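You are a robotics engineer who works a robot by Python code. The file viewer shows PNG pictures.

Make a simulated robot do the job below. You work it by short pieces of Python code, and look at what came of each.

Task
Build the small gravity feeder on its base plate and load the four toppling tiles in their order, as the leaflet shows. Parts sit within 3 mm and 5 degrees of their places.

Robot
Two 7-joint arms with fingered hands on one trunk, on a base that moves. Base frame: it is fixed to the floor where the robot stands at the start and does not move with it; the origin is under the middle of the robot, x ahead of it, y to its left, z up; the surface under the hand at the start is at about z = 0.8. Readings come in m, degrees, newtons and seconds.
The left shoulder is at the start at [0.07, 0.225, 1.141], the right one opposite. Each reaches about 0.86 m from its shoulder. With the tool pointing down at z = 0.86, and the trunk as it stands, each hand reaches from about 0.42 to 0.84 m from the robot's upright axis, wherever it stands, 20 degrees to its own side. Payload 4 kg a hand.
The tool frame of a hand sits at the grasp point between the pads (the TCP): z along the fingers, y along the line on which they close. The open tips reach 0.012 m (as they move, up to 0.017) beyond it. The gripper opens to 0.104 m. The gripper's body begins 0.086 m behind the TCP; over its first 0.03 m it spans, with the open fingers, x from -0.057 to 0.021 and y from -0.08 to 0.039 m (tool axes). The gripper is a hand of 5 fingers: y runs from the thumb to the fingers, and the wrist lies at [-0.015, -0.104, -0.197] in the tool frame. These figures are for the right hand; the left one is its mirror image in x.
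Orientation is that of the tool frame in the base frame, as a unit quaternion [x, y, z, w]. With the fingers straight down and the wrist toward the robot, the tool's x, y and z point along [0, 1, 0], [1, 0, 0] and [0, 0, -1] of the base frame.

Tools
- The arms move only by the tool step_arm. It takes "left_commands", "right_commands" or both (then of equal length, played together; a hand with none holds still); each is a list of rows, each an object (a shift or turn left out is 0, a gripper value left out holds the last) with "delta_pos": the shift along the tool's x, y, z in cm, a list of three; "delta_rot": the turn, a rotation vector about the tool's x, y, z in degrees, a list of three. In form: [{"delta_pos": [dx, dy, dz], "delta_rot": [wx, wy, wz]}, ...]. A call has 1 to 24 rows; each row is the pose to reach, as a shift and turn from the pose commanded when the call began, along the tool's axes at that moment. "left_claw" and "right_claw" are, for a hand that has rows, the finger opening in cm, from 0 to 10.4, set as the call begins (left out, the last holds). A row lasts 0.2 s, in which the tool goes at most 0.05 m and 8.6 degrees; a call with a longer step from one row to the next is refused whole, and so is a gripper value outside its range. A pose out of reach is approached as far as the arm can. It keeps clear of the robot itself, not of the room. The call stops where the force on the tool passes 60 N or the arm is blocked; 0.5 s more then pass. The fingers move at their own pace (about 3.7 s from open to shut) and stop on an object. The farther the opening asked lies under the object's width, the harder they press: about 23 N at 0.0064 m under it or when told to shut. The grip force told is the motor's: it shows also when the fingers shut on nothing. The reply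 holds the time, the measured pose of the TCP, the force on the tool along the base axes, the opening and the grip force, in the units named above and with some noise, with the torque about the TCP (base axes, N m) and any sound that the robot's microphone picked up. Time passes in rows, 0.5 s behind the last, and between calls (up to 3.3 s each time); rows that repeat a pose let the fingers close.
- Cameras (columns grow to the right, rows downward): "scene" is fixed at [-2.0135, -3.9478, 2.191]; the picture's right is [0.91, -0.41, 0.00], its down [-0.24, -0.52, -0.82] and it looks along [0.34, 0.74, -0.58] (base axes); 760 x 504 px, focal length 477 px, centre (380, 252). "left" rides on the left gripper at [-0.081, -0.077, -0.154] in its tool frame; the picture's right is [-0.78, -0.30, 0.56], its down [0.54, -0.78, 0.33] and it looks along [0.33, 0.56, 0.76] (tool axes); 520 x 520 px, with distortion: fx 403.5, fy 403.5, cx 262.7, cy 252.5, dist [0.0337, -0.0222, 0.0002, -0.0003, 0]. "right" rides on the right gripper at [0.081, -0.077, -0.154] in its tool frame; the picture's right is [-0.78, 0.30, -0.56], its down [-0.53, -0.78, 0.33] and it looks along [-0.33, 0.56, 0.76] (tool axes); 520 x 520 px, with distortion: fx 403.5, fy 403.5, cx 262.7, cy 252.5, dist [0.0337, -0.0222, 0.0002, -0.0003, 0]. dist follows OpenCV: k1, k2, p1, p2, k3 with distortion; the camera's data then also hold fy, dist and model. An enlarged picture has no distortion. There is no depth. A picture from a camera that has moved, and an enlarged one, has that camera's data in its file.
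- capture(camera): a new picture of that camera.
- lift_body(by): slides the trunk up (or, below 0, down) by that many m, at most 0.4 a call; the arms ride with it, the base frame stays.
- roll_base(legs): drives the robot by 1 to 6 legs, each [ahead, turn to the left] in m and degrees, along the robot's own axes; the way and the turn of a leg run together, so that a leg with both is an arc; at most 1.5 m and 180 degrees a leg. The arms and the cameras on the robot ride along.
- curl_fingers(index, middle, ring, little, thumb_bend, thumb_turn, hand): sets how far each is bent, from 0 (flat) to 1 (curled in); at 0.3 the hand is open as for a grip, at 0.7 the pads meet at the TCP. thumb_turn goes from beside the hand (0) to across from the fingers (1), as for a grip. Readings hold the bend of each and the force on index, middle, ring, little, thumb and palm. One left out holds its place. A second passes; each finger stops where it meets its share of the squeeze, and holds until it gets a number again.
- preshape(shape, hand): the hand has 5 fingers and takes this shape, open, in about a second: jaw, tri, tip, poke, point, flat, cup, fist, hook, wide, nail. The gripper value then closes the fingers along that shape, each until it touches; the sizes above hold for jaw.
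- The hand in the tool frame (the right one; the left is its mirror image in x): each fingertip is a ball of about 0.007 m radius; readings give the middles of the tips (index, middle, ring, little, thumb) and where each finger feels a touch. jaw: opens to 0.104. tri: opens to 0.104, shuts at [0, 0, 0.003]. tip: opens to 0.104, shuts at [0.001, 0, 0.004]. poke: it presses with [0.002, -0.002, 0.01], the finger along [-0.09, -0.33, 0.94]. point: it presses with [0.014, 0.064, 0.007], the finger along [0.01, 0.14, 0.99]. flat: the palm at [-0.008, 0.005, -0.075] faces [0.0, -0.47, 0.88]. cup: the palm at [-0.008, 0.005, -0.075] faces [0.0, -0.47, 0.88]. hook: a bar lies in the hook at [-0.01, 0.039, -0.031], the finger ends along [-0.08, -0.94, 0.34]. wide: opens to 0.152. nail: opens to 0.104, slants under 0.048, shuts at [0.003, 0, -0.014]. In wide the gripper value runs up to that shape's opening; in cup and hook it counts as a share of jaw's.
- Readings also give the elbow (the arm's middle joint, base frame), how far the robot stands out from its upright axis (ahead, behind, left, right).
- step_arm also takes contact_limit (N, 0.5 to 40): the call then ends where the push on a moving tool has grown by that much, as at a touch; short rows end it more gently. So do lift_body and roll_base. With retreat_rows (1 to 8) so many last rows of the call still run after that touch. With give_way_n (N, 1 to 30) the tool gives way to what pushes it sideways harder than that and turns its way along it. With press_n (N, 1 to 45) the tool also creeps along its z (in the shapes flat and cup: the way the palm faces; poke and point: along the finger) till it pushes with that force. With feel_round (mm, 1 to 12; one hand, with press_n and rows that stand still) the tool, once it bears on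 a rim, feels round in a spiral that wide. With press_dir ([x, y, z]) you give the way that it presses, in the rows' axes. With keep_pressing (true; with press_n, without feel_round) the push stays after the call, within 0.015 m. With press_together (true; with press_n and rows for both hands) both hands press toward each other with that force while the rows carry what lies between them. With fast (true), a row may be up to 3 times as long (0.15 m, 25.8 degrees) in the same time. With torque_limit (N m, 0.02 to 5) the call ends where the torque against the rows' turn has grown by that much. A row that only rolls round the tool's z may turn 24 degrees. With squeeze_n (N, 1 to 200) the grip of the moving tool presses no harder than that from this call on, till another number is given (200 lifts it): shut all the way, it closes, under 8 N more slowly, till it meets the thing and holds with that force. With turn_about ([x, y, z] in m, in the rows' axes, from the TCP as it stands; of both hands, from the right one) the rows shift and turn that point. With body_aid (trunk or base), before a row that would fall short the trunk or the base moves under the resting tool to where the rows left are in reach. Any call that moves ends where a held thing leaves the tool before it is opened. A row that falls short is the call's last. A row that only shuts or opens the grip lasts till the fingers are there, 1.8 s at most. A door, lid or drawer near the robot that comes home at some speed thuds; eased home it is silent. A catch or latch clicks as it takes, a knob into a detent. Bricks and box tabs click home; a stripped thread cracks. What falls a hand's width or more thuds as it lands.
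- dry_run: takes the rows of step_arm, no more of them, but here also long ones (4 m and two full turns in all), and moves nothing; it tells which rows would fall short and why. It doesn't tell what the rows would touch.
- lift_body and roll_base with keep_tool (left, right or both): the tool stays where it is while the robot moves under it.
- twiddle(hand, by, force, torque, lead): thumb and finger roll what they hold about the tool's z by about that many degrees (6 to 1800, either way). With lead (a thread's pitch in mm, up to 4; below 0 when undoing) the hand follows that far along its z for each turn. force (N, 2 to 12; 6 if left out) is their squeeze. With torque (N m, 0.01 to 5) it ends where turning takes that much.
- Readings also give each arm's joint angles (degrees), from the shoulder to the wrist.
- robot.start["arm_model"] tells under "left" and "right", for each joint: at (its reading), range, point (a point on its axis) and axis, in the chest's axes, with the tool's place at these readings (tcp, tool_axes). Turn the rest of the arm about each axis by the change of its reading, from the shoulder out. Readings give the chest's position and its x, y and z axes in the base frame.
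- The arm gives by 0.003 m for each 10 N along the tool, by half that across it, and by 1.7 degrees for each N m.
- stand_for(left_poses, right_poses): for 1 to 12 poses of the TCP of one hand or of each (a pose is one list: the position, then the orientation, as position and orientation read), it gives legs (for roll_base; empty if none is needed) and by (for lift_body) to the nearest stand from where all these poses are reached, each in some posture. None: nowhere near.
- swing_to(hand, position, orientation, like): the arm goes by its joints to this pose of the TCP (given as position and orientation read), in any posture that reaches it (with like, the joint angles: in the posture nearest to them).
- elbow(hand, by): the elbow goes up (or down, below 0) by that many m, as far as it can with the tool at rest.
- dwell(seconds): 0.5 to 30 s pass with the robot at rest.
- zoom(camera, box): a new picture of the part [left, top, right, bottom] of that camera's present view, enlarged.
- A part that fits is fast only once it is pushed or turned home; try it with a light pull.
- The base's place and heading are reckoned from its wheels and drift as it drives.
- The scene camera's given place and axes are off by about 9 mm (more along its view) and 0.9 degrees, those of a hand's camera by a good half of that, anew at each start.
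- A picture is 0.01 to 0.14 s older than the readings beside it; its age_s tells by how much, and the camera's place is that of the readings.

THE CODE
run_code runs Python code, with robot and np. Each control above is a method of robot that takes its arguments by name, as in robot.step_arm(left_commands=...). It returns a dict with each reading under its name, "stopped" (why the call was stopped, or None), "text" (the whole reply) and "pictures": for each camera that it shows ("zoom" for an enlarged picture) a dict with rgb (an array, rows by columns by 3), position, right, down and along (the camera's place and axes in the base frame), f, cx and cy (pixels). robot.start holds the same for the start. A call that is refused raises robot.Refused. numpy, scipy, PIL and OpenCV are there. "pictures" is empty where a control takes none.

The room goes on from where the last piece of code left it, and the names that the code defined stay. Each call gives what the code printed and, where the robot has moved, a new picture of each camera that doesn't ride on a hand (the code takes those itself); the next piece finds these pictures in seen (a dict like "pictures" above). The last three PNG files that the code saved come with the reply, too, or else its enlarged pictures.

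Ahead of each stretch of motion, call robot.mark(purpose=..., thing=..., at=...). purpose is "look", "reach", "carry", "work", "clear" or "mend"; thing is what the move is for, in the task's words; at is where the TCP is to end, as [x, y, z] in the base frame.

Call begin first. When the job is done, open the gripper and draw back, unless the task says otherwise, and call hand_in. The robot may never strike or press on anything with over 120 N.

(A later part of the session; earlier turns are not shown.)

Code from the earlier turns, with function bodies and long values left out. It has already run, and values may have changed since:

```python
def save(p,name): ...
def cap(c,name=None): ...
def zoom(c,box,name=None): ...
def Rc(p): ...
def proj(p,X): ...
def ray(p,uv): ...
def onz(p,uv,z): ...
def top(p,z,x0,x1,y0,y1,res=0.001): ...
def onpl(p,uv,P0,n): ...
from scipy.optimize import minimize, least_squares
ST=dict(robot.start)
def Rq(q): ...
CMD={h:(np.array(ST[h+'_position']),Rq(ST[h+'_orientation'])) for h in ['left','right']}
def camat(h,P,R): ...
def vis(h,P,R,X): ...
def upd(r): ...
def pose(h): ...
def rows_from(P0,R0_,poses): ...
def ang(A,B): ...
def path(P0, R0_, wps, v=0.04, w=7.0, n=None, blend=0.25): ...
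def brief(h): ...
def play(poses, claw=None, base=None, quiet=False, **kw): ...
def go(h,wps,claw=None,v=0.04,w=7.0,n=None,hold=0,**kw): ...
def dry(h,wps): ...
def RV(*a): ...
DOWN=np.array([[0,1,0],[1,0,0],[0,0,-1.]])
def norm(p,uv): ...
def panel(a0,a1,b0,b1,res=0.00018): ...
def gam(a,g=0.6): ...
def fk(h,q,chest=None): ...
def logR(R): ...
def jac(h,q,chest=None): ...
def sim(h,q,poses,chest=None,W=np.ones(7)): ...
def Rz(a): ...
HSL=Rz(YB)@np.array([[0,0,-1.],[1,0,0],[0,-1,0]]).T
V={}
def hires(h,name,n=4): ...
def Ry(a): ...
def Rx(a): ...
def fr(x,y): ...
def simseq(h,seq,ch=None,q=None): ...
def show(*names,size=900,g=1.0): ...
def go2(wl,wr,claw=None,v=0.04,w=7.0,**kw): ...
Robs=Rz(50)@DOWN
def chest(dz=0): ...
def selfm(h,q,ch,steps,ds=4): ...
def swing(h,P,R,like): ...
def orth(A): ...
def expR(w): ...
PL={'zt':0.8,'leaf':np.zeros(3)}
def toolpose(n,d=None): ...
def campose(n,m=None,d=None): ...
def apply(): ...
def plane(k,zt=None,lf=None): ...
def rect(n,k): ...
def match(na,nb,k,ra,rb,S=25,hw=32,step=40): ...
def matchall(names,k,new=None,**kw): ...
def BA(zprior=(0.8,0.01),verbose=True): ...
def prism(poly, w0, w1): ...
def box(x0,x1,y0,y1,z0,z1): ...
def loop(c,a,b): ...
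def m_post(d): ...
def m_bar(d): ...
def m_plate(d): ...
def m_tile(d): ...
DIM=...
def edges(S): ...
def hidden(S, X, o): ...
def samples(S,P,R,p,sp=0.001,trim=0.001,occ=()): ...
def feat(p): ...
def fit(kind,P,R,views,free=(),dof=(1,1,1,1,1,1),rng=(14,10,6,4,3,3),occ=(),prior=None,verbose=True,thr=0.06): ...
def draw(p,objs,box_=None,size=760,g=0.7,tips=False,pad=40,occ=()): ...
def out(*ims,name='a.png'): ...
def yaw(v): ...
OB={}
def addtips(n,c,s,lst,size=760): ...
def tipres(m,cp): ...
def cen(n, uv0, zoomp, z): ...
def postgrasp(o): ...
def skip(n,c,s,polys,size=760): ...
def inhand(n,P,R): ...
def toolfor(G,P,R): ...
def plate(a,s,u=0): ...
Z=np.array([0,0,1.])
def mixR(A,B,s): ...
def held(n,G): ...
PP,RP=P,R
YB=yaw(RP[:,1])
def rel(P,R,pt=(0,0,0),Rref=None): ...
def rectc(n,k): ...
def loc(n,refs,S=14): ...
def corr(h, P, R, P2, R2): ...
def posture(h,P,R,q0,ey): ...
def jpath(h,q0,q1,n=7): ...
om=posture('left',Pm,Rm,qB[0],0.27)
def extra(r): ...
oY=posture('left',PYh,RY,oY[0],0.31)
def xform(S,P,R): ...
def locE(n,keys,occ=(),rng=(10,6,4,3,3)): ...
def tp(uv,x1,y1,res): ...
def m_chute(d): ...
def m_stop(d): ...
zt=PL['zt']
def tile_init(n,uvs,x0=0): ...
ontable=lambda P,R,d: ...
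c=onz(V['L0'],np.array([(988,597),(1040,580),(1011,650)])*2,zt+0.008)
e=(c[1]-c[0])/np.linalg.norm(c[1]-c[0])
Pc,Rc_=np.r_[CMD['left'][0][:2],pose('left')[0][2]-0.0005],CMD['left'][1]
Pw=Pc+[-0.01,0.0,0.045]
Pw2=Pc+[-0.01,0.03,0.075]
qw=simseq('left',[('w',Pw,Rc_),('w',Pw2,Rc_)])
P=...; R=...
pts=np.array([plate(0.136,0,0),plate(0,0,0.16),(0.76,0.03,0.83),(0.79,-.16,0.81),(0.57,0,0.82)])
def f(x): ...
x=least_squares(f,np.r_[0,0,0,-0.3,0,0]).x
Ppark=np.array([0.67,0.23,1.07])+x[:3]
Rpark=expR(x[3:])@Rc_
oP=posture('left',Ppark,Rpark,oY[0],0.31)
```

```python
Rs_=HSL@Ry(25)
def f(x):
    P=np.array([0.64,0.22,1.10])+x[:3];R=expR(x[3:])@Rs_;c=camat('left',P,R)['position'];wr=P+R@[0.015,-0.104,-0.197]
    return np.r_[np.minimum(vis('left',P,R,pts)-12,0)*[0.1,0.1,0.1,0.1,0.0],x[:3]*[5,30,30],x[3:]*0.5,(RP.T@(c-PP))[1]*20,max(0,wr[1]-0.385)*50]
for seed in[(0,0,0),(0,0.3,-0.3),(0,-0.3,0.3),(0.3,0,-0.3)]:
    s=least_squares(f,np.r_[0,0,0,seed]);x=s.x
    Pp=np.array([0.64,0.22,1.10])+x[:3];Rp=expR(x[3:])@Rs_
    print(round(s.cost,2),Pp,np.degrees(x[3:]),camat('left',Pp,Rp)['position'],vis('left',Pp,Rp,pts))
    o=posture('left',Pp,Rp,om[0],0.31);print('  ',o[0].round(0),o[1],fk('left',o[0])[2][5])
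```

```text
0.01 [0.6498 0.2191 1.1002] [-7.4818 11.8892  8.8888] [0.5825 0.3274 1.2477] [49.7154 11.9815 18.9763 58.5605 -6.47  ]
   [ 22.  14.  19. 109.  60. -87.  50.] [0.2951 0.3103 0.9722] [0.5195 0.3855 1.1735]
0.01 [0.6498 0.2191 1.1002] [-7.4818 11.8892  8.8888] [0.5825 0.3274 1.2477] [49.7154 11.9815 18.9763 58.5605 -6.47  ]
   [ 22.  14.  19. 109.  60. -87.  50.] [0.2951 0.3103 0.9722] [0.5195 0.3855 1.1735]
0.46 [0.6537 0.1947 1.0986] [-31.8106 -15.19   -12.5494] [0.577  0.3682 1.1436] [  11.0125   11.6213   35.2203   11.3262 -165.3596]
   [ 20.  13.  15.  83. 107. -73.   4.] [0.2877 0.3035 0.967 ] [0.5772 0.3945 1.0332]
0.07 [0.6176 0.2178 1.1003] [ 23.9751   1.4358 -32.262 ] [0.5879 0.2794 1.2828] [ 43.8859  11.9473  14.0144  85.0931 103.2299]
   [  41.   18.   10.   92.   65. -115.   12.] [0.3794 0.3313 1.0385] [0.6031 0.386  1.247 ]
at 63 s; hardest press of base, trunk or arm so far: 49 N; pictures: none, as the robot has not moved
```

```python
Ppark=np.array([0.65,0.208,1.10]);Rpark=RV(-7.5,11.9,8.9)@Rs_
oP=posture('left',Ppark,Rpark,om[0],0.31);print(oP);jpath('left',qw,oP[0],7)
tr=[fk('left',qw+(oP[0]-qw)*s) for s in np.linspace(0,1,20)]
if max(t[2][3][1] for t in tr)<0.345 and min(t[0][2] for t in tr)>0.99 and max(t[0][0] for t in tr)<0.76:
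    robot.mark(purpose='clear',thing='yellow crossbar',at=Ppark.tolist())
    r=play({'left':[(Pc,Rc_)]*3},{'left':5.0});extra(r)
    if r['left_width']>0.038:
        r=go('left',[(Pw,Rc_),(Pw2,Rc_)],v=0.03);extra(r)
        r=swing('left',Ppark,Rpark,oP[0]);extra(r);print(r['stands out'])
    hires('left','L18');hires('right','R18');loc('L18',['L9','L14','L6','R5']);loc('R18',['R5','R6'])
    P,R,_=fit('bar',plate(0,0,0.11),RP,['L18','R18'],rng=(10,8,6,4,3,3));OB['Y']=('bar',P,R);rel(P,R,(0,0,0.01),RP)
    out(draw('L18',[],box_=(1040,1040,1040)),draw('R18',[OB['Y'],OB['A'],OB['B']],box_=(950,420,420)))
```

```text
(array([ 21.57  ,  12.5005,  17.9505, 110.1825,  58.511 , -86.4091,  51.1213]), array([0.2951, 0.3038, 0.9704]), np.float64(3.3306690738754696e-16), np.float64(2.5569644189415937e-05))
    [ 0.615 -0.222  1.011] z [ 0.43  0.04 -0.9 ] el [0.474 0.179 1.173] wr [ 0.535 -0.125  1.195]
    [ 0.602 -0.217  1.054] z [ 0.17 -0.16 -0.97] el [0.461 0.197 1.13 ] wr [ 0.551 -0.084  1.227]
    [ 0.614 -0.18   1.096] z [-0.04 -0.38 -0.92] el [0.441 0.217 1.09 ] wr [ 0.575 -0.017  1.244]
    [ 0.639 -0.112  1.123] z [-0.15 -0.6  -0.79] el [0.415 0.238 1.052] wr [0.595 0.072 1.242]
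    [ 0.662 -0.019  1.13 ] z [-0.15 -0.78 -0.61] el [0.381 0.26  1.019] wr [0.597 0.173 1.224]
    [0.669 0.091 1.119] z [-0.04 -0.89 -0.45] el [0.341 0.282 0.991] wr [0.573 0.278 1.197]
    [0.65  0.208 1.1  ] z [ 0.14 -0.94 -0.32] el [0.295 0.304 0.97 ] wr [0.52  0.374 1.173]
left t 64.3 P [ 0.6248 -0.2514  0.9347] q [0.974, 0.044, 0.222, -0.008] F [0.6, -0.4, 0.3] T [0.03, -0.03, -0.01] w 0.0473 g 0.1 ff [0.1, 0.0, 0.0, 0.0, 0.0, 0.0] J [67.5, -10.8, -86.8, 66.4, 46.3, -47.7, -8.3] stop None
[]
left t 65.8 P [ 0.6156 -0.2219  1.0116] q [0.974, 0.044, 0.222, -0.008] F [-0.1, -0.1, 0.8] T [0.02, 0.01, -0.01] w 0.05 g 0.0 ff [0.1, 0.0, 0.1, 0.0, 0.0, 0.1] J [76.2, -4.0, -85.7, 80.1, 51.7, -54.6, -3.1] stop None
[]
left t 68.0 P [0.6609 0.0051 1.0235] q [0.766, 0.518, -0.273, 0.265] F [-0.2, 0.3, -0.2] T [-0.02, -0.02, 0.0] w 0.05 g 0.0 ff [0.0, 0.0, 0.0, 0.1, 0.0, 0.0] J [52.8, 37.6, -59.6, 97.5, 74.5, -38.9, 38.9] stop stopped (left hand): the arm was blocked (forearm on something outside); the commanded pose is now the measured one
elbow [0.3872, 0.4127, 1.105]
['the left forearm leant on something, up to 53 N', 'stopped (left hand): the arm was blocked (forearm on something outside); the commanded pose is now the measured one']
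[0.642, 0.27, 0.49, 0.613]
L18  L9t:19 R5t:40 L6l:208 R5l:52 med 1.22 dev [-1.6  0.   0.6  0.5  2.8  0.2]
R18  R5t:69 R6t:58 R5l:52 R6l:53 med 0.28 dev [-0.2 -1.4  0.  -1.3  0.7  1. ]
bar n 607 med 0.48 P [ 0.6338 -0.2499  0.9302] {}
in plate (a,s,u) mm [  0.12   0.31 119.6 ] rot deg [ 0.75 -0.11  0.46]
at 68 s; hardest press of base, trunk or arm so far: 49 N; pictures: scene, a.png
```

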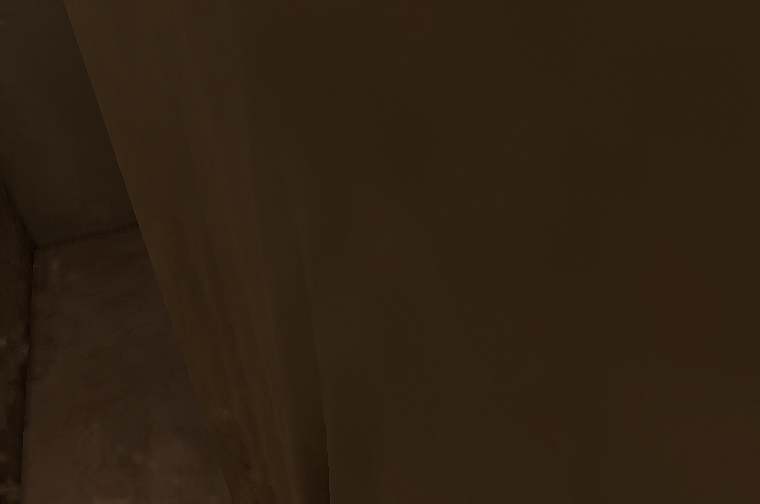

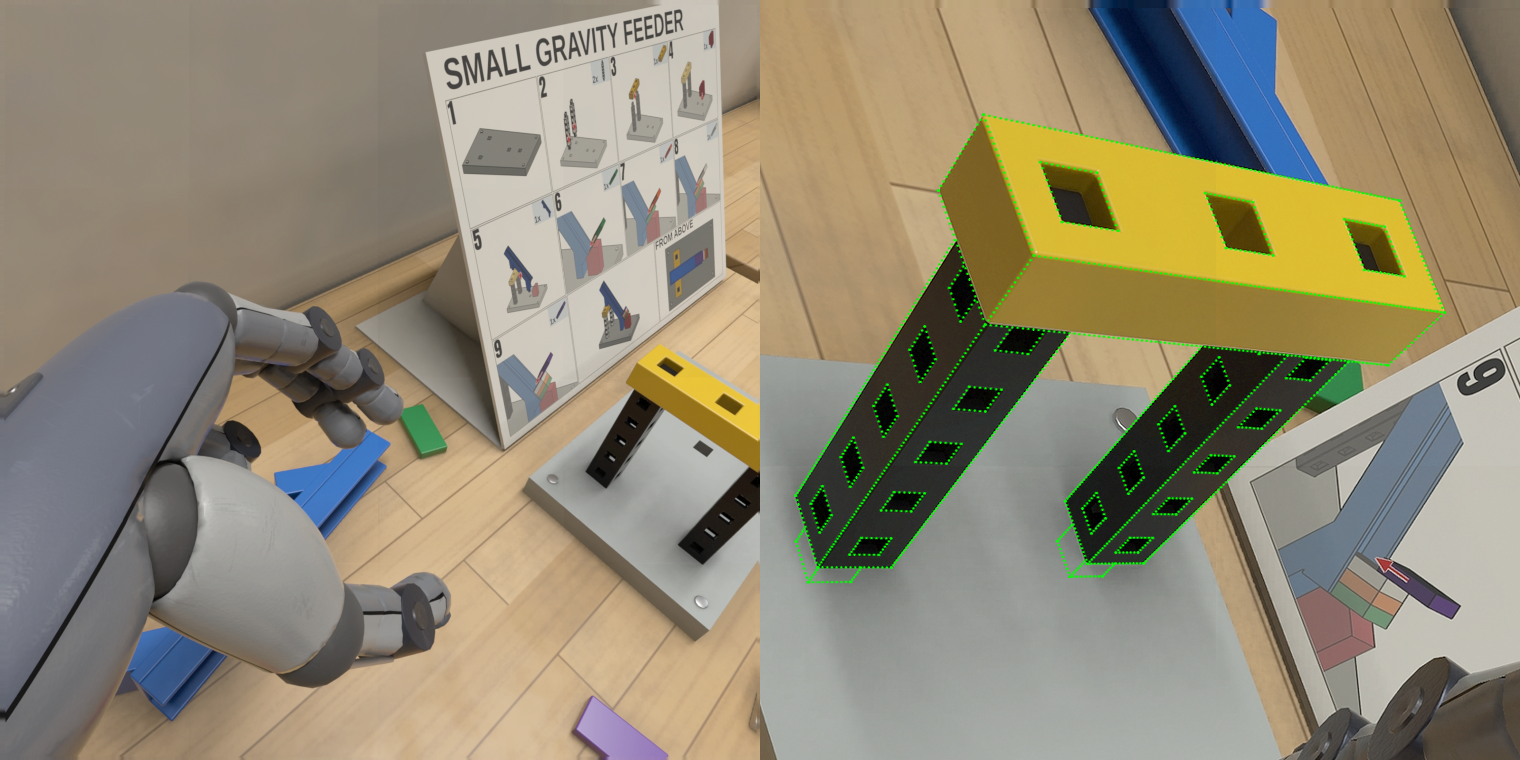

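```python
L=selfm('left',ST['left_joint angles'],None,12,10)
for o in L[9:]:print(o[0].round(0),o[1].round(3))
for k in(17,19,21):
    print(k,L[k][1]);simseq('left',[('park',Ppark,Rpark)],q=L[k][0])
    simseq('left',[('park2',np.array([0.70,0.22,1.09]),pose('left')[1])],q=L[k][0])
    simseq('left',[('park3',np.array([0.72,0.24,1.08]),Rz(35)@pose('left')[1])],q=L[k][0])
```

```text
[ 68.  42. -80.  98.  81. -26.  44.] [0.403 0.428 1.166]
[ 63.  41. -73.  98.  79. -30.  42.] [0.397 0.424 1.146]
[ 58.  39. -66.  98.  77. -35.  41.] [0.391 0.419 1.126]
[ 48.  35. -53.  97.  72. -43.  37.] [0.378 0.4   1.086]
[ 44.  32. -46.  97.  70. -48.  35.] [0.372 0.387 1.066]
[ 40.  29. -40.  97.  67. -52.  32.] [0.365 0.371 1.047]
[ 37.  25. -34.  97.  65. -57.  30.] [0.359 0.352 1.03 ]
[ 34.  21. -28.  97.  62. -62.  27.] [0.353 0.331 1.014]
[ 32.  16. -23.  97.  58. -67.  24.] [0.347 0.307 1.001]
[ 30.  11. -17.  97.  55. -71.  21.] [0.342 0.281 0.991]
[ 29.   6. -12.  97.  51. -76.  17.] [0.337 0.253 0.983]
[ 28.   1.  -7.  97.  48. -80.  13.] [0.334 0.225 0.98 ]
[ 28.  -5.  -2.  97.  44. -84.   9.] [0.331 0.197 0.979]
[ 28. -10.   3.  97.  39. -88.   5.] [0.33  0.169 0.982]
[ 28. -15.   8.  97.  35. -91.   1.] [0.329 0.141 0.989]
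17 [0.3469 0.3067 1.0009]
   park [ 17.  28.   8. 110.  68. -72.  58.] el [0.268 0.381 0.991] wr [0.52  0.374 1.173] err 0.0 0.0 el ymax 0.381 min|J6| 67
   park2 [ 41.  33.  -7.  82.  82. -80.   6.] el [0.359 0.4   1.064] wr [0.635 0.399 1.207] err 0.0 0.0 el ymax 0.4 min|J6| 67
   park3 [ 28.  31.  -3. 104.  48. -68.  43.] el [0.312 0.392 1.02 ] wr [0.564 0.35  1.197] err 0.0 0.0 el ymax 0.392 min|J6| 67
19 [0.3374 0.2534 0.9834]
   park [ 21.  14.  18. 110.  60. -86.  52.] el [0.294 0.308 0.971] wr [0.52  0.374 1.173] err 0.0 0.0 el ymax 0.308 min|J6| 76
   park2 [ 40.  24.   4.  82.  72. -90.   4.] el [0.373 0.357 1.046] wr [0.635 0.399 1.207] err 0.0 0.0 el ymax 0.357 min|J6| 76
   park3 [ 28.  19.   7. 104.  42. -77.  33.] el [0.327 0.332 0.997] wr [0.564 0.35  1.197] err 0.0 0.0 el ymax 0.332 min|J6| 76
21 [0.3314 0.1967 0.9793]
   park [ 26.   1.  27. 110.  50. -97.  44.] el [0.323 0.241 0.974] wr [0.52  0.374 1.173] err 0.0 0.0 el ymax 0.241 min|J6| 85
   park2 [ 42.  15.  14.  82.  61. -99.   0.] el [0.389 0.313 1.039] wr [0.635 0.399 1.207] err 0.0 0.0 el ymax 0.313 min|J6| 85
   park3 [ 31.   8.  16. 104.  34. -85.  24.] el [0.345 0.273 0.991] wr [0.564 0.35  1.197] err 0.0 0.0 el ymax 0.273 min|J6| 84
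at 68 s; hardest press of base, trunk or arm so far: 49 N; pictures: none, as the robot has not moved
```

```python
robot.mark(purpose='mend',thing='left elbow off the side wall',at=pose('left')[0].tolist())
r=upd(robot.elbow(hand='left',by=-0.119)); print(r['left_elbow'],r['left_joint angles'],r['stopped'],r['stands out']);extra(r);CMD['left']=pose('left')
for Pp,Rp in[(Ppark,Rpark),(np.array([0.66,0.17,1.13]),Rpark),(np.array([0.67,0.18,1.12]),Rz(8)@Rpark)]:
    simseq('left',[('park',Pp,Rp)]);print(vis('left',Pp,Rp,pts),camat('left',Pp,Rp)['position'])
```

```text
[0.3419, 0.2744, 0.9884] [29.8, 9.9, -16.1, 97.6, 54.2, -72.3, 19.8] None [0.641, 0.27, 0.339, 0.612]
['the left forearm leant on something, up to 11 N']
   park [ 19.  19.  14. 110.  63. -81.  54.] el [0.283 0.336 0.976] wr [0.52  0.374 1.173] err 0.0 0.0 el ymax 0.336 min|J6| 73
[50.0053 16.5455 13.5318 56.82   -6.6903] [0.5827 0.3163 1.2475]
   park [ 25.  16.  10. 112.  57. -83.  60.] el [0.312 0.316 0.982] wr [0.53  0.336 1.203] err 0.0 0.0 el ymax 0.316 min|J6| 73
[ 43.6085  45.1298 -23.7215  39.194  -17.3009] [0.5927 0.2783 1.2775]
   park [ 22.  13.  10. 115.  49. -80.  64.] el [0.3   0.303 0.973] wr [0.518 0.327 1.193] err 0.0 0.0 el ymax 0.303 min|J6| 72
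[-24.3847 -28.4141 -21.6701  16.5719 -59.5827] [0.5883 0.2778 1.2675]
at 70 s; hardest press of base, trunk or arm so far: 49 N; pictures: scene
```

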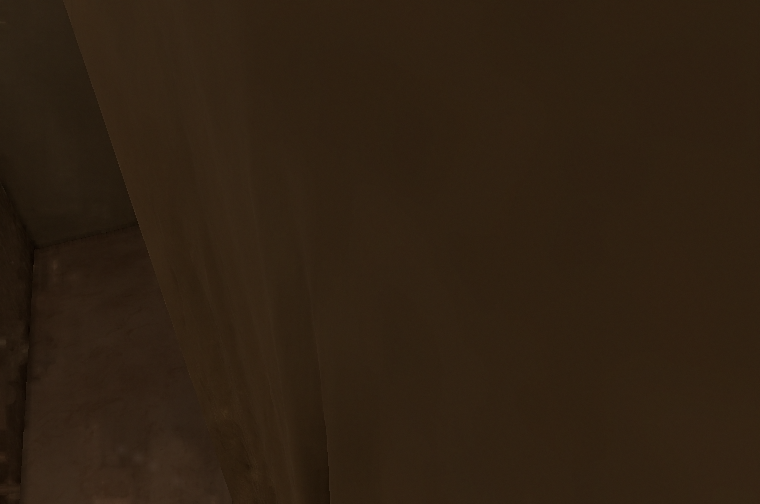

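```python
_,Ps,Rs=OB['S']
RS=fr(Rs[:,2],-Rs[:,0])@Ry(-40);PS=np.r_[(Ps+Rs[:,2]*0.023+RS[:,1]*0.001)[:2],0.8172];PSpre=PS-RS[:,2]*0.03+Z*0.03
print(RS,PS)
Ppark=np.array([0.655,0.185,1.115])
wr=[(np.array([0.525,-0.27,0.995]),mixR(Robs,RS,0.3)),(np.array([0.525,-0.14,0.975]),mixR(Robs,RS,0.6)),(PSpre,RS)]
q=simseq('right',[('w',)+w for w in wr]+[('g',PS,RS)])
Gs=(RS.T@(Ps-PS),RS.T@Rs)
Rtmp=Rz(-90)@RP
P1,R1_=toolfor(Gs,plate(0.136,0,0),Rtmp);print(P1,R1_)
Rv=Rz(YB)@DOWN
simseq('right',[('up',PS+Z*0.06,RS),('w',np.array([0.50,-0.25,0.90]),mixR(RS,R1_,0.5)),('w',P1+[-0.05,-0.01,0.05],R1_),('tmp',P1,R1_),('re',P1,Rv),('fin',P1,Rz(90)@Rv)],q=q)
```

```text
[[-0.4392  0.8194  0.3685]
 [ 0.6277  0.5733 -0.5267]
 [-0.6428  0.     -0.766 ]] [0.5608 0.0075 0.8172]
   w [  95.   80. -110.  131.   61.  -44.   12.] el [ 0.232 -0.548  1.261] wr [ 0.436 -0.323  1.193] err 0.0 0.0 el ymax -0.548 min|J6| 40
   w [  85.   48. -108.  137.   28.  -74.   53.] el [ 0.394 -0.457  1.236] wr [ 0.406 -0.155  1.164] err 0.0 0.0 el ymax -0.457 min|J6| 45
   w [  69.    3. -113.  101.   16.  -95.   64.] el [ 0.465 -0.227  1.135] wr [0.398 0.058 1.031] err 0.0 0.0 el ymax -0.227 min|J6| 76
   g [  65.    4. -117.   95.   11.  -89.   66.] el [ 0.455 -0.233  1.114] wr [0.409 0.042 0.978] err 0.0 0.0 el ymax -0.229 min|J6| 89
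[ 0.6467 -0.3899  0.8436] [[-0.0557  0.9962 -0.0664]
 [ 0.6404  0.0866  0.7632]
 [ 0.766   0.     -0.6428]]
   up [  71.    6. -113.  103.   16.  -94.   63.] el [ 0.468 -0.244  1.145] wr [0.409 0.042 1.038] err 0.0 0.0 el ymax -0.236 min|J6| 90
   w [  76.   79. -115.  129.   16.  -32.   72.] el [ 0.237 -0.546  1.232] wr [ 0.393 -0.323  1.083] err 0.0 0.0 el ymax -0.257 min|J6| 32
   w [ 44.  72. -75.  69. 164. -46. -44.] el [ 0.247 -0.533  1.176] wr [ 0.507 -0.569  1.009] err 0.0041 0.9 el ymax -0.533 min|J6| 7
   tmp [ 46.  57. -76.  48. 162. -51. -46.] el [ 0.305 -0.49   1.127] wr [ 0.557 -0.559  0.959] err 0.0 0.0 el ymax -0.49 min|J6| 46
   re [  83.   63. -121.   90.   47.  -23.   56.] el [ 0.319 -0.513  1.231] wr [ 0.544 -0.414  1.041] err 0.0 0.0 el ymax -0.494 min|J6| 11
   fin [  69.   44.  -96.   38.  134.  -77. -114.] el [ 0.392 -0.441  1.169] wr [ 0.671 -0.493  1.041] err 0.0 0.0 el ymax -0.441 min|J6| 5
at 70 s; hardest press of base, trunk or arm so far: 49 N; pictures: none, as the robot has not moved
```

```python
_,Pch,Rch=OB['C'];dc=DIM['chute'];al=np.radians(50)
cv_=np.array([-np.cos(al),0,np.sin(al)]);nv=np.array([np.sin(al),0,np.cos(al)]);oc=np.array([dc['oa'],0,dc['ou']])
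Tc=(oc+cv_*0.078+nv*0.005+[0,-0.0155,0],fr(-cv_,-nv))
PC,RCg=Pch+Rch@Tc[0],Rch@Tc[1];PCi,RCi=plate(0.092,0,0)+RP@Tc[0],RP@Tc[1]
def tilegrasp(k,flip,tilt=20):
    _,P,R=OB[k];x=R[:,0]*flip
    return np.r_[(P-x*0.014)[:2],0.811],fr(x,np.cross(-Z,x))@Ry(tilt)
PT=plate(0.092,0,0)+RP@(oc+nv*0.038+cv_*0.02);RT=RP@fr(-nv,[0,1,0])@Ry(20)
for dz in(-0.10,-0.14):
    ch=chest(dz);print(dz)
    simseq('left',[('park',Ppark,Rpark)],ch)
    q=simseq('right',[('w',)+w for w in wr]+[('g',PS,RS),('up',PS+Z*0.06,RS),('w',np.array([0.51,-0.25,0.90]),mixR(RS,R1_,0.5)),('w',P1+[-0.05,-0.01,0.05],R1_),('tmp',P1,R1_),('re',P1,Rv),('fin',P1,Rz(90)@Rv),('up',P1+[-0.05,0,0.15],Rz(70)@Rv),('preC',PC+Z*0.1,RCg),('C',PC,RCg),('w',PC+[-0.08,-0.08,0.2],RCg),('Ci',PCi,RCi),('back',PCi+[-0.08,0,0.02],RCi),('G',)+tilegrasp('green',1),('T',PT,RT),('O',)+tilegrasp('orange',-1),('T',PT,RT),('W',)+tilegrasp('white',-1),('T',PT,RT),('P',)+tilegrasp('purple',1),('T',PT,RT)],ch)
```

```text
-0.1
   park [ 37.  19.  11. 113.  59. -93.  69.] el [0.363 0.334 0.924] wr [0.525 0.351 1.188] err 0.0 0.0 el ymax 0.334 min|J6| 73
   w [ 106.   82. -100.  133.   81.  -58.    5.] el [ 0.223 -0.55   1.176] wr [ 0.436 -0.323  1.193] err 0.0 0.0 el ymax -0.55 min|J6| 47
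   w [ 102.   49. -102.  140.   50.  -76.   49.] el [ 0.386 -0.463  1.204] wr [ 0.406 -0.155  1.164] err 0.0 0.0 el ymax -0.463 min|J6| 58
   w [  87.    2. -112.  112.   33.  -98.   68.] el [ 0.489 -0.22   1.135] wr [0.398 0.058 1.031] err 0.0 0.0 el ymax -0.22 min|J6| 78
   g [  82.    4. -118.  108.   27.  -93.   70.] el [ 0.486 -0.229  1.108] wr [0.409 0.042 0.978] err 0.0 0.0 el ymax -0.222 min|J6| 93
   up [  88.    5. -112.  113.   33.  -97.   67.] el [ 0.489 -0.238  1.144] wr [0.409 0.042 1.038] err 0.0 0.0 el ymax -0.231 min|J6| 94
   w [  95.   85. -113.  137.   47.  -41.   51.] el [ 0.208 -0.553  1.157] wr [ 0.403 -0.323  1.083] err 0.0 0.0 el ymax -0.252 min|J6| 41
   w [  81.   81. -107.   81.  164.  -44.  -34.] el [ 0.228 -0.549  1.144] wr [ 0.507 -0.569  1.009] err 0.0 0.0 el ymax -0.549 min|J6| 27
   tmp [ 64.  69. -92.  67. 164. -46. -36.] el [ 0.282 -0.526  1.101] wr [ 0.557 -0.559  0.959] err 0.0 0.0 el ymax -0.526 min|J6| 44
   re [  98.   70. -121.   99.   63.  -34.   41.] el [ 0.286 -0.531  1.168] wr [ 0.544 -0.414  1.041] err 0.0 0.0 el ymax -0.528 min|J6| 27
   fin [  83.   52. -103.   54.  135.  -79. -104.] el [ 0.374 -0.475  1.131] wr [ 0.671 -0.493  1.041] err 0.0 0.0 el ymax -0.475 min|J6| 28
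   up [ 104.   72. -103.   84.  128.  -75.  -68.] el [ 0.276 -0.534  1.185] wr [ 0.584 -0.495  1.191] err 0.0 0.0 el ymax -0.482 min|J6| 75
   preC [ 103.   10. -118.   75.   78.  -45.   57.] el [ 0.481 -0.265  1.228] wr [ 0.653 -0.026  1.129] err 0.0 0.0 el ymax -0.265 min|J6| 38
   C [  94.    7. -122.   70.   68.  -38.   64.] el [ 0.489 -0.249  1.171] wr [ 0.653 -0.026  1.029] err 0.0 0.0 el ymax -0.249 min|J6| 38
   w [ 120.   28. -117.  102.   82.  -51.   60.] el [ 0.422 -0.367  1.304] wr [ 0.573 -0.106  1.229] err 0.0 0.0 el ymax -0.255 min|J6| 38
   Ci [  93.   83. -127.  117.  -83.   -8.   34.] el [ 0.214 -0.552  1.152] wr [ 0.433 -0.401  0.992] err 0.0 0.0 el ymax -0.369 min|J6| 8
   back [  93.  100. -126.  131.  -72.   -2.   14.] el [ 0.119 -0.553  1.148] wr [ 0.353 -0.401  1.012] err 0.0 0.0 el ymax -0.553 min|J6| 2
   G [ -66.  147.   46.  100. -101.   87.   -7.] el [ 0.425 -0.394  1.265] wr [ 0.598 -0.19   1.107] err 0.2208 2.8 el ymax -0.394 min|J6| 0
   T [ -50.  136.   16.  110. -136.   38. -101.] el [ 0.355 -0.452  1.302] wr [ 0.536 -0.331  1.08 ] err 0.2165 2.7 el ymax -0.394 min|J6| 38
   O [ -66.  147.   50.  130. -141.   54.  -46.] el [ 0.425 -0.393  1.266] wr [ 0.447 -0.133  1.098] err 0.1991 1.7 el ymax -0.393 min|J6| 39
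   T [ -50.  135.   17.  110. -136.   39. -102.] el [ 0.353 -0.456  1.299] wr [ 0.536 -0.331  1.08 ] err 0.1919 1.7 el ymax -0.393 min|J6| 39
   W [ -66.  114.   24.  124. -164.   15.  -81.] el [ 0.296 -0.524  1.202] wr [ 0.428 -0.337  0.993] err 0.0016 0.0 el ymax -0.46 min|J6| 15
   T [ -47.  146.    6.  110. -141.   31.  -86.] el [ 0.374 -0.408  1.335] wr [ 0.536 -0.331  1.08 ] err 0.0 0.0 el ymax -0.408 min|J6| 16
   P [ -66.  147.   44.  133. -119.   87.    4.] el [ 0.425 -0.394  1.264] wr [ 0.43  -0.147  1.076] err 0.1361 1.7 el ymax -0.394 min|J6| 33
   T [ -48.  141.   11.  110. -138.   34.  -93.] el [ 0.366 -0.429  1.321] wr [ 0.536 -0.331  1.08 ] err 0.1311 1.6 el ymax -0.394 min|J6| 34
-0.14
   park [ 43.  19.  10. 112.  60. -97.  73.] el [0.388 0.336 0.909] wr [0.525 0.351 1.188] err 0.0 0.0 el ymax 0.336 min|J6| 73
   w [110.  81. -96. 131.  87. -63.   4.] el [ 0.227 -0.548  1.144] wr [ 0.436 -0.323  1.193] err 0.0 0.0 el ymax -0.548 min|J6| 48
   w [108.  49. -99. 140.  59. -77.  46.] el [ 0.378 -0.464  1.189] wr [ 0.406 -0.155  1.164] err 0.0 0.0 el ymax -0.464 min|J6| 63
   w [  94.    2. -110.  114.   40.  -98.   69.] el [ 0.49  -0.219  1.139] wr [0.398 0.058 1.031] err 0.0 0.0 el ymax -0.219 min|J6| 78
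   g [  90.    3. -117.  112.   34.  -94.   71.] el [ 0.49  -0.227  1.11 ] wr [0.409 0.042 0.978] err 0.0 0.0 el ymax -0.221 min|J6| 94
   up [  96.    5. -111.  116.   41.  -96.   67.] el [ 0.489 -0.237  1.147] wr [0.409 0.042 1.038] err 0.0 0.0 el ymax -0.229 min|J6| 94
   w [ 101.   86. -111.  138.   58.  -46.   45.] el [ 0.199 -0.554  1.122] wr [ 0.403 -0.323  1.083] err 0.0 0.0 el ymax -0.251 min|J6| 46
   w [  94.   83. -115.   84.  159.  -46.  -26.] el [ 0.216 -0.551  1.117] wr [ 0.507 -0.569  1.009] err 0.0 0.0 el ymax -0.551 min|J6| 34
   tmp [  76.   72. -101.   71.  164.  -46.  -32.] el [ 0.275 -0.533  1.088] wr [ 0.557 -0.559  0.959] err 0.0 0.0 el ymax -0.533 min|J6| 45
   re [ 108.   71. -126.  102.   69.  -37.   37.] el [ 0.277 -0.533  1.146] wr [ 0.544 -0.414  1.041] err 0.0 0.0 el ymax -0.533 min|J6| 31
   fin [  90.   54. -108.   57.  137.  -80. -102.] el [ 0.369 -0.481  1.116] wr [ 0.671 -0.493  1.041] err 0.0 0.0 el ymax -0.481 min|J6| 33
   up [ 112.   71. -107.   83.  130.  -79.  -66.] el [ 0.277 -0.532  1.163] wr [ 0.584 -0.495  1.191] err 0.0 0.0 el ymax -0.486 min|J6| 78
   preC [ 112.    8. -124.   75.   89.  -42.   54.] el [ 0.47  -0.254  1.233] wr [ 0.653 -0.026  1.129] err 0.0 0.0 el ymax -0.254 min|J6| 37
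   C [ 103.    5. -130.   72.   78.  -34.   64.] el [ 0.484 -0.238  1.182] wr [ 0.653 -0.026  1.029] err 0.0 0.0 el ymax -0.238 min|J6| 34
   w [ 130.   25. -124.  100.   93.  -47.   55.] el [ 0.401 -0.352  1.309] wr [ 0.573 -0.106  1.229] err 0.0 0.0 el ymax -0.243 min|J6| 34
   Ci [ 107.   87. -134.  121.  -28.   -1.  -19.] el [ 0.194 -0.554  1.118] wr [ 0.433 -0.401  0.992] err 0.0 0.0 el ymax -0.353 min|J6| 1
   back [  75.  102. -102.  135.   54.   -1. -105.] el [ 0.109 -0.552  1.13 ] wr [ 0.353 -0.402  1.012] err 0.0035 0.1 el ymax -0.552 min|J6| 1
   G [ 109.    2. -147.   77.   98.  -75. -172.] el [ 0.478 -0.228  1.211] wr [ 0.648 -0.069  1.006] err 0.0815 17.9 el ymax -0.228 min|J6| 2
   T [  61.  -23. -147.  144.   66. -115. -172.] el [ 0.413 -0.087  0.961] wr [ 0.103 -0.08   0.944] err 0.5426 29.2 el ymax -0.087 min|J6| 63
   O [ 129.  -23. -147.  116.   39.  -39. -172.] el [ 0.404 -0.087  1.296] wr [0.423 0.011 1.002] err 0.5346 16.7 el ymax -0.087 min|J6| 30
   T [ 170.  -23. -147.  144.   21.  -15. -172.] el [ 0.228 -0.087  1.414] wr [ 0.347 -0.081  1.127] err 0.3791 18.1 el ymax -0.087 min|J6| 6
   W [ 141.   -9. -147.  144.   10.  -42. -172.] el [ 0.376 -0.164  1.363] wr [ 0.347 -0.094  1.062] err 0.371 16.4 el ymax -0.087 min|J6| 4
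   T [ 170.  -23. -147.  144.   21.  -15. -172.] el [ 0.228 -0.087  1.414] wr [ 0.347 -0.081  1.127] err 0.3791 18.1 el ymax -0.087 min|J6| 4
   P [ 115.   -2. -141.  119.   78.  -74. -161.] el [ 0.464 -0.203  1.249] wr [ 0.431 -0.033  0.991] err 0.3726 18.1 el ymax -0.087 min|J6| 16
   T [  61.  -23. -147.  144.   66. -115. -172.] el [ 0.413 -0.087  0.961] wr [ 0.103 -0.08   0.944] err 0.5425 17.2 el ymax -0.087 min|J6| 46
at 70 s; hardest press of base, trunk or arm so far: 49 N; pictures: none, as the robot has not moved
```

```python
ch=chest(-0.10)
SEQ=[('w',)+w for w in wr]+[('g',PS,RS),('up',PS+Z*0.06,RS),('w',np.array([0.51,-0.25,0.90]),mixR(RS,R1_,0.5)),('w',P1+[-0.05,-0.01,0.05],R1_),('tmp',P1,R1_),('re',P1,Rv),('fin',P1,Rz(90)@Rv),('up',P1+[-0.05,0,0.15],Rz(70)@Rv),('preC',PC+Z*0.1,RCg),('C',PC,RCg)]
SEQ2=[('C',PC,RCg),('w',PC+[-0.08,-0.08,0.2],RCg),('Ci',PCi,RCi),('back',PCi+[-0.05,0,0.0],RCi),('w',np.array([0.55,-0.2,1.05]),Rz(-30)@DOWN),('G',)+tilegrasp('green',1),('T',PT,RT),('O',)+tilegrasp('orange',-1),('T',PT,RT),('W',)+tilegrasp('white',-1),('T',PT,RT),('P',)+tilegrasp('purple',1),('T',PT,RT)]
qC=np.array([103.,10,-118,75,78,-45,57])
L=selfm('right',qC,ch,10,10)
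for o in L[10:]:print(o[0].round(0),o[1].round(3))
for k in(14,17):
    print(k);simseq('right',SEQ2,ch,q=L[k][0])
```

```text
[  99.   12. -112.   75.   74.  -49.   56.] [ 0.483 -0.276  1.206]
[  95.   13. -105.   75.   69.  -53.   54.] [ 0.484 -0.282  1.186]
[ 91.  14. -98.  75.  65. -57.  52.] [ 0.484 -0.287  1.164]
[ 87.  14. -92.  75.  61. -61.  49.] [ 0.484 -0.288  1.143]
[ 83.  14. -85.  75.  56. -65.  47.] [ 0.482 -0.288  1.121]
[ 78.  14. -79.  75.  52. -69.  44.] [ 0.479 -0.285  1.1  ]
[ 74.  13. -72.  75.  48. -72.  41.] [ 0.475 -0.28   1.079]
[ 70.  11. -66.  75.  43. -75.  38.] [ 0.471 -0.272  1.06 ]
[ 67.   9. -59.  75.  38. -78.  34.] [ 0.465 -0.262  1.041]
[ 63.   7. -53.  75.  34. -80.  31.] [ 0.459 -0.25   1.023]
14
   C [ 74.  12. -89.  70.  49. -55.  49.] el [ 0.474 -0.276  1.074] wr [ 0.653 -0.026  1.029] err 0.0 0.0 el ymax -0.276 min|J6| 55
   w [ 91.  32. -79. 102.  65. -77.  51.] el [ 0.449 -0.385  1.17 ] wr [ 0.573 -0.106  1.229] err 0.0 0.0 el ymax -0.283 min|J6| 57
   Ci [ 40.  84. -70. 117. -70.  -2.  18.] el [ 0.197 -0.552  1.126] wr [ 0.433 -0.401  0.992] err 0.0001 0.0 el ymax -0.387 min|J6| 2
   back [ 31.  91. -69. 125. -82.  -9.  28.] el [ 0.17  -0.556  1.157] wr [ 0.383 -0.401  0.992] err 0.0 0.0 el ymax -0.553 min|J6| 3
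   w [  90.   47.  -72.  129.   64. -115.  100.] el [ 0.396 -0.456  1.168] wr [ 0.452 -0.161  1.247] err 0.0138 0.1 el ymax -0.447 min|J6| 10
   G [ 71.  -1. -83.  36.  36. -99. 149.] el [ 0.472 -0.202  1.057] wr [ 0.727 -0.037  0.991] err 0.0 0.0 el ymax -0.202 min|J6| 99
   T [  89.   67. -104.  110.   43.  -62.   47.] el [ 0.303 -0.523  1.155] wr [ 0.536 -0.331  1.08 ] err 0.0 0.0 el ymax -0.212 min|J6| 62
   O [ 66.  11. -96. 102.  23. -79. 115.] el [ 0.457 -0.268  1.024] wr [0.458 0.041 0.991] err 0.0 0.0 el ymax -0.268 min|J6| 62
   T [  90.   67. -105.  110.   43.  -62.   47.] el [ 0.304 -0.523  1.157] wr [ 0.536 -0.331  1.08 ] err 0.0 0.0 el ymax -0.276 min|J6| 62
   W [  75.   77. -109.  124.   48.  -25.   57.] el [ 0.244 -0.544  1.131] wr [ 0.428 -0.336  0.991] err 0.0 0.0 el ymax -0.525 min|J6| 25
   T [  90.   67. -105.  110.   43.  -62.   47.] el [ 0.304 -0.523  1.156] wr [ 0.536 -0.331  1.08 ] err 0.0 0.0 el ymax -0.523 min|J6| 27
   P [  68.   24. -100.  114.   38. -115.  172.] el [ 0.443 -0.344  1.04 ] wr [ 0.444 -0.039  0.987] err 0.0142 0.3 el ymax -0.344 min|J6| 63
   T [ 105.   65. -124.  110.   44.  -57.   53.] el [ 0.313 -0.517  1.191] wr [ 0.536 -0.331  1.08 ] err 0.0065 0.1 el ymax -0.346 min|J6| 57
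17
   C [ 63.  10. -69.  70.  37. -64.  39.] el [ 0.455 -0.265  1.018] wr [ 0.653 -0.026  1.029] err 0.0 0.0 el ymax -0.265 min|J6| 64
   w [ 75.  26. -58. 102.  53. -91.  43.] el [ 0.454 -0.358  1.092] wr [ 0.573 -0.106  1.229] err 0.0 0.0 el ymax -0.271 min|J6| 65
   Ci [ 27.  84. -57. 117. -31.  -1. -22.] el [ 0.193 -0.552  1.119] wr [ 0.433 -0.401  0.992] err 0.0 0.0 el ymax -0.361 min|J6| 1
   back [-46.  83.  13. 125. -41.  -1. -17.] el [ 0.145 -0.553  1.121] wr [ 0.383 -0.401  0.992] err 0.0001 0.0 el ymax -0.553 min|J6| 1
   w [  37.  -23.    4.  125.  -46. -115.   -4.] el [ 0.357 -0.098  0.929] wr [ 0.488 -0.179  1.199] err 0.0637 0.9 el ymax -0.095 min|J6| 3
   G [ 55. -21.   8.  36. -60. -93. 122.] el [ 0.425 -0.109  1.002] wr [ 0.727 -0.037  0.991] err 0.056 0.8 el ymax -0.095 min|J6| 93
   T [ 23.  15.   8. 110.   4. -94. -19.] el [ 0.302 -0.315  0.877] wr [ 0.536 -0.331  1.08 ] err 0.0 0.0 el ymax -0.109 min|J6| 86
   O [  5. -23. -31. 102. -26. -77.  40.] el [ 0.204 -0.087  0.865] wr [0.458 0.041 0.991] err 0.0 0.0 el ymax -0.087 min|J6| 77
   T [ 22.  21.   3. 110.   9. -94. -13.] el [ 0.295 -0.346  0.885] wr [ 0.536 -0.331  1.08 ] err 0.0 0.0 el ymax -0.091 min|J6| 78
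   W [ -1.   5.  19. 124.  40. -97. -13.] el [ 0.171 -0.26   0.833] wr [ 0.428 -0.336  0.991] err 0.0 0.0 el ymax -0.26 min|J6| 94
   T [ 22.  21.   3. 110.   9. -94. -13.] el [ 0.294 -0.347  0.885] wr [ 0.536 -0.331  1.08 ] err 0.0 0.0 el ymax -0.265 min|J6| 94
   P [ -4. -23. -23. 116. -62. -94.  82.] el [ 0.155 -0.089  0.86 ] wr [ 0.431 -0.033  0.991] err 0.0 0.0 el ymax -0.089 min|J6| 93
   T [ 22.  22.   3. 110.   9. -93. -12.] el [ 0.294 -0.349  0.886] wr [ 0.536 -0.331  1.08 ] err 0.0 0.0 el ymax -0.093 min|J6| 93
at 70 s; hardest press of base, trunk or arm so far: 49 N; pictures: none, as the robot has not moved
```

```python
robot.mark(purpose='reach',thing='red stop',at=PS.tolist())
r=upd(robot.lift_body(by=-0.10));extra(r)
r=upd(robot.preshape(shape='tri',hand='right'))
for h in CMD: CMD[h]=pose(h); brief(h)
wr=[(np.array([0.50,-0.28,0.95]),mixR(Robs,RS,0.35)),(np.array([0.50,-0.15,0.94]),mixR(Robs,RS,0.65)),(PSpre,RS)]
Ppark=np.array([0.655,0.18,1.11])
ql=simseq('left',[('park',Ppark,Rpark)]);q=simseq('right',[('w',)+w for w in wr])
if fk('left',ql)[2][3][1]<0.345:
    pl=path(*CMD['left'],[(Ppark,Rpark)]);pr=path(*CMD['right'],wr,v=0.035)
    r=play({'left':pl,'right':pr},{'right':6.0});extra(r);print(r['left_elbow'],r['stands out'])
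    hires('left','L19');hires('right','R19');loc('L19',['L9','L14','L6','R5']);loc('R19',['L9','R5','L14'])
    out(draw('L19',[],box_=(1040,1040,1040)),draw('R19',[OB['S']],box_=(1040,1040,1040),tips=True))
```

```text
[]
left t 72.2 P [0.6594 0.0064 0.9238] q [0.767, 0.517, -0.274, 0.264] F [-0.6, 0.5, 0.4] T [-0.01, -0.02, 0.01] w 0.05 g 0.1 ff [0.0, 0.0, 0.1, 0.0, 0.1, 0.1] J [29.8, 9.8, -16.1, 97.6, 54.1, -72.4, 19.8] stop None
right t 72.2 P [ 0.5472 -0.433   0.8687] q [0.343, 0.939, 0.001, 0.004] F [0.4, -0.3, 0.3] T [0.0, -0.04, 0.0] w 0.1021 g 0.0 ff [0.0, 0.0, 0.0, 0.0, 0.0, 0.1] J [91.3, 87.1, -107.9, 96.8, 119.4, -47.7, -56.2] stop None
   park [ 36.  18.  10. 114.  58. -92.  69.] el [0.361 0.33  0.919] wr [0.525 0.346 1.183] err 0.0 0.0 el ymax 0.33 min|J6| 73
   w [  98.   88. -102.  138.   69.  -53.    7.] el [ 0.193 -0.553  1.162] wr [ 0.405 -0.327  1.147] err 0.0 0.0 el ymax -0.553 min|J6| 45
   w [  92.   50. -102.  144.   39.  -81.   51.] el [ 0.387 -0.465  1.165] wr [ 0.384 -0.157  1.125] err 0.0104 0.1 el ymax -0.465 min|J6| 54
   w [  82.    4. -108.  112.   29. -101.   63.] el [ 0.486 -0.23   1.108] wr [0.398 0.058 1.031] err 0.0034 0.0 el ymax -0.23 min|J6| 84
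left t 74.5 P [0.6558 0.1788 1.111 ] q [0.455, 0.675, -0.43, 0.391] F [-0.6, -0.1, 0.1] T [0.02, 0.01, -0.02] w 0.05 g 0.1 ff [0.0, 0.0, 0.0, 0.1, 0.1, 0.0] J [35.5, 22.1, 7.5, 113.6, 61.2, -88.7, 71.3] stop None
right t 74.5 P [ 0.5027 -0.2236  0.9468] q [0.391, 0.905, -0.076, 0.146] F [-0.4, -0.5, 0.0] T [0.03, 0.02, -0.01] w 0.0597 g 0.1 ff [0.0, 0.1, 0.1, 0.0, 0.0, 0.0] J [98.1, 73.7, -103.9, 143.8, 52.2, -61.7, 30.6] stop None
['right hand out of reach, approached as far as the arm can: row 9 (row 9: joint 4 at its end (1 is at the shoulder); short by 0.03 m and 3.0 degrees)']
[0.3561, 0.3501, 0.9231] [0.622, 0.27, 0.414, 0.602]
L19  L9t:41 L14t:29 L6t:10 R5t:29 L6l:151 R5l:52 med 1.59 dev [-1.6  0.5  0.1  1.4  0.6  2.5]
R19  L9t:70 R5t:75 L14t:32 med 1.01 dev [-1.7 -0.5  0.7 -2.2 -2.2 -1.2]
at 74 s; hardest press of base, trunk or arm so far: 49 N; pictures: scene, a.png
```

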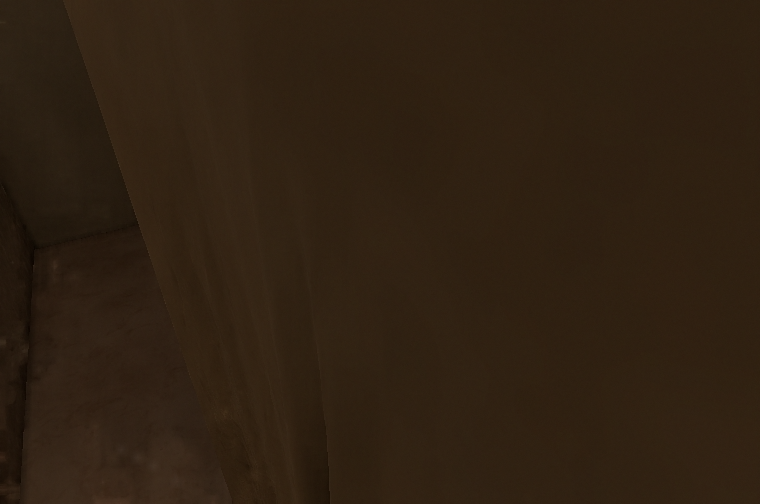

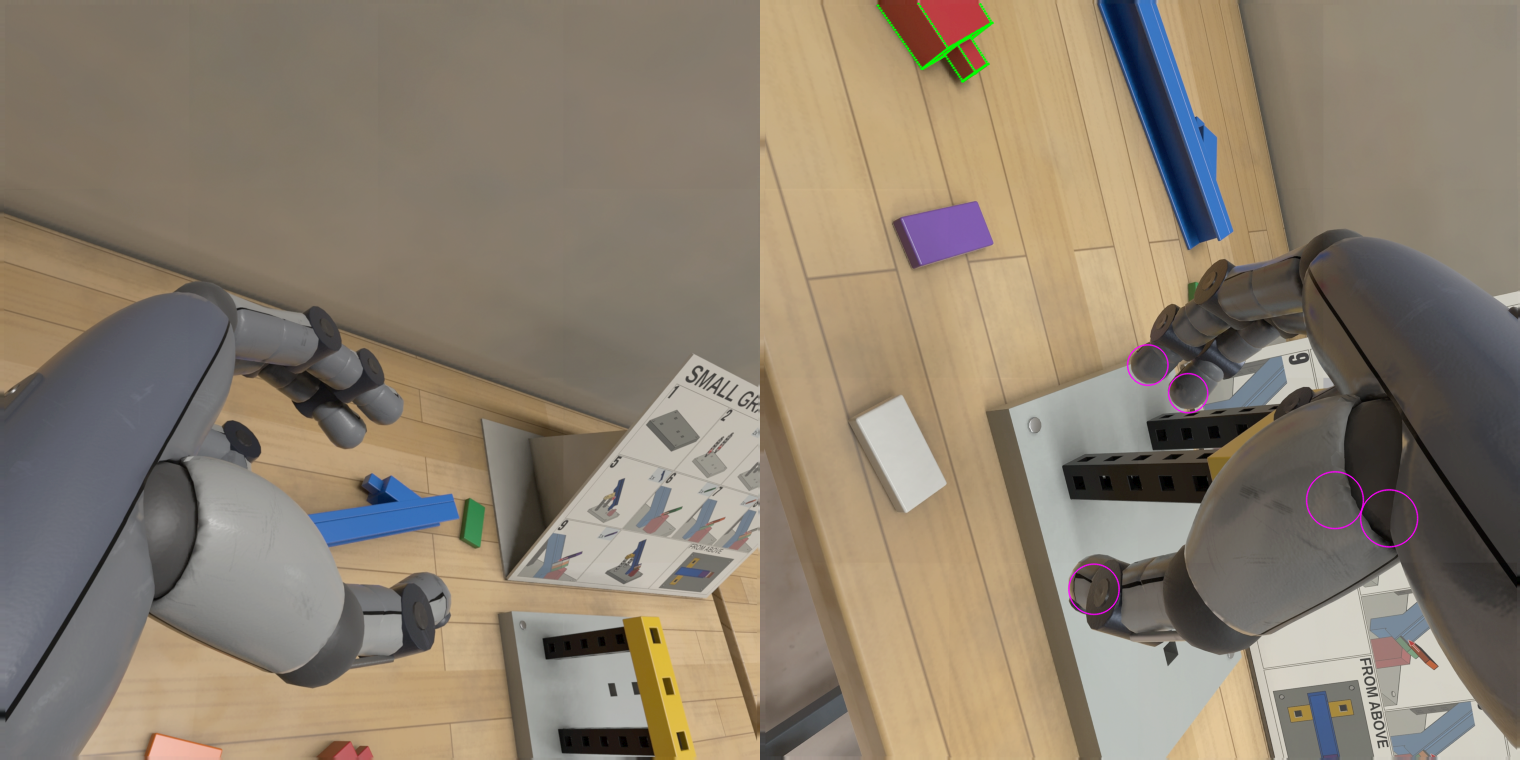

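```python
def play(poses,claw=None,quiet=False,**kw):
    n=max(len(v) for v in poses.values())
    poses={h:list(v)+[v[-1]]*(n-len(v)) for h,v in poses.items()}
    k=int(np.ceil(n/24)); m=int(np.ceil(n/k))
    for i in range(0,n,m):
        a={}
        for h,v in poses.items():
            a[h+'_commands']=rows_from(*CMD[h],v[i:i+m])
            if claw and h in claw and i==0: a[h+'_claw']=claw[h]
        r=upd(robot.step_arm(**a,**kw))
        if 'out of reach' in r['text'] and not r['stopped']: r['stopped']=ST['stopped']='OUT OF REACH'
        for h,v in poses.items():
            CMD[h]=v[i:i+m][-1]
            if r['stopped'] or any(x in kw for x in('press_n','give_way_n')): CMD[h]=pose(h)
        if r['stopped']: break
    if not quiet:
        for h in poses: brief(h);print('   off mm',((pose(h)[0]-CMD[h][0])*1e3).round(1),'deg',np.degrees(logR(pose(h)[1]@CMD[h][1].T)).round(2),'elbow',ST[h+'_elbow'])
    return r
CMD['right']=pose('right')
P,R,d=fit('stop',*OB['S'][1:],['L9','R19'],dof=(1,1,1,0,0,1),free=list(DIM['stop']),rng=(6,4,3,3));DIM['stop']=d;OB['S']=('stop',P,R)
for k in['white','purple']:
    P,R,d=fit('tile',*OB[k][1:],['R5','R19'],dof=(1,1,1,0,0,1),free=['L','w','t'],rng=(8,6,4,3,3));OB[k]=('tile',P,R)
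wr=[(np.array([0.525,-0.185,0.945]),mixR(Robs,RS,0.55)),(np.array([0.545,-0.12,0.935]),mixR(Robs,RS,0.68)),(PSpre+[0,-0.02,0.015],RS),(PSpre,RS)]
q=simseq('right',[('w',)+w for w in wr]);rr=dry('right',wr)
if 'every row is in reach' in rr['text']:
    r=go('right',wr,v=0.035);extra(r)
    hires('right','R20');loc('R20',['L9','R19','L14'])
    out(draw('R20',[OB['S']],box_=(1040,1040,1040),tips=True))
```

```text
stop n 617 med 0.4 P [ 0.5733 -0.0125  0.8123] {'a0': -19.98, 'a1': 19.72, 'H': 52.25, 'af': 2.23, 'h': 33.38, 'w': 23.25, 'g': 11.56, 'l': 14.97}
tile n 398 med 0.12 P [ 0.5011 -0.2157  0.8049] {'L': 48.76, 'w': 24.18, 't': 7.06}
tile n 410 med 0.18 P [ 0.5489 -0.1119  0.8051] {'L': 48.52, 'w': 24.29, 't': 7.03}
   w [  97.   61. -103.  141.   46.  -68.   41.] el [ 0.334 -0.505  1.176] wr [ 0.41  -0.207  1.136] err 0.0 0.0 el ymax -0.505 min|J6| 63
   w [  94.   42. -103.  135.   40.  -80.   52.] el [ 0.417 -0.431  1.173] wr [ 0.418 -0.125  1.119] err 0.0 0.0 el ymax -0.431 min|J6| 70
   w [  86.    7. -108.  116.   32. -101.   64.] el [ 0.487 -0.247  1.131] wr [0.398 0.038 1.046] err 0.0 0.0 el ymax -0.247 min|J6| 82
   w [  84.    3. -109.  112.   31. -100.   65.] el [ 0.487 -0.226  1.119] wr [0.398 0.058 1.031] err 0.0 0.0 el ymax -0.226 min|J6| 100
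every row is in reach
right fingertips at the last pose, as now bent (base frame): [[0.576, 0.049, 0.861], [0.584, 0.038, 0.872], [0.534, 0.034, 0.928], [0.535, 0.03, 0.941], [0.519, 0.001, 0.867]]
right t 77.0 P [0.5492 0.0253 0.8684] q [0.433, 0.833, -0.16, 0.305] F [-0.7, 0.0, -0.9] T [0.0, 0.0, 0.01] w 0.0597 g 0.1 ff [0.0, 0.0, 0.1, 0.1, 0.1, 0.1] J [82.9, 3.0, -108.9, 111.4, 30.0, -100.8, 64.0] stop None
   off mm [-0.5  2.  -1.8] deg [-0.32 -0.05  0.04] elbow [0.4882, -0.2239, 1.1146]
[]
R20  L9t:69 R19t:33 L14t:52 med 0.69 dev [-0.9 -1.1  0.2 -1.6 -2.4 -2.5]
at 77 s; hardest press of base, trunk or arm so far: 49 N; pictures: scene, a.png
```

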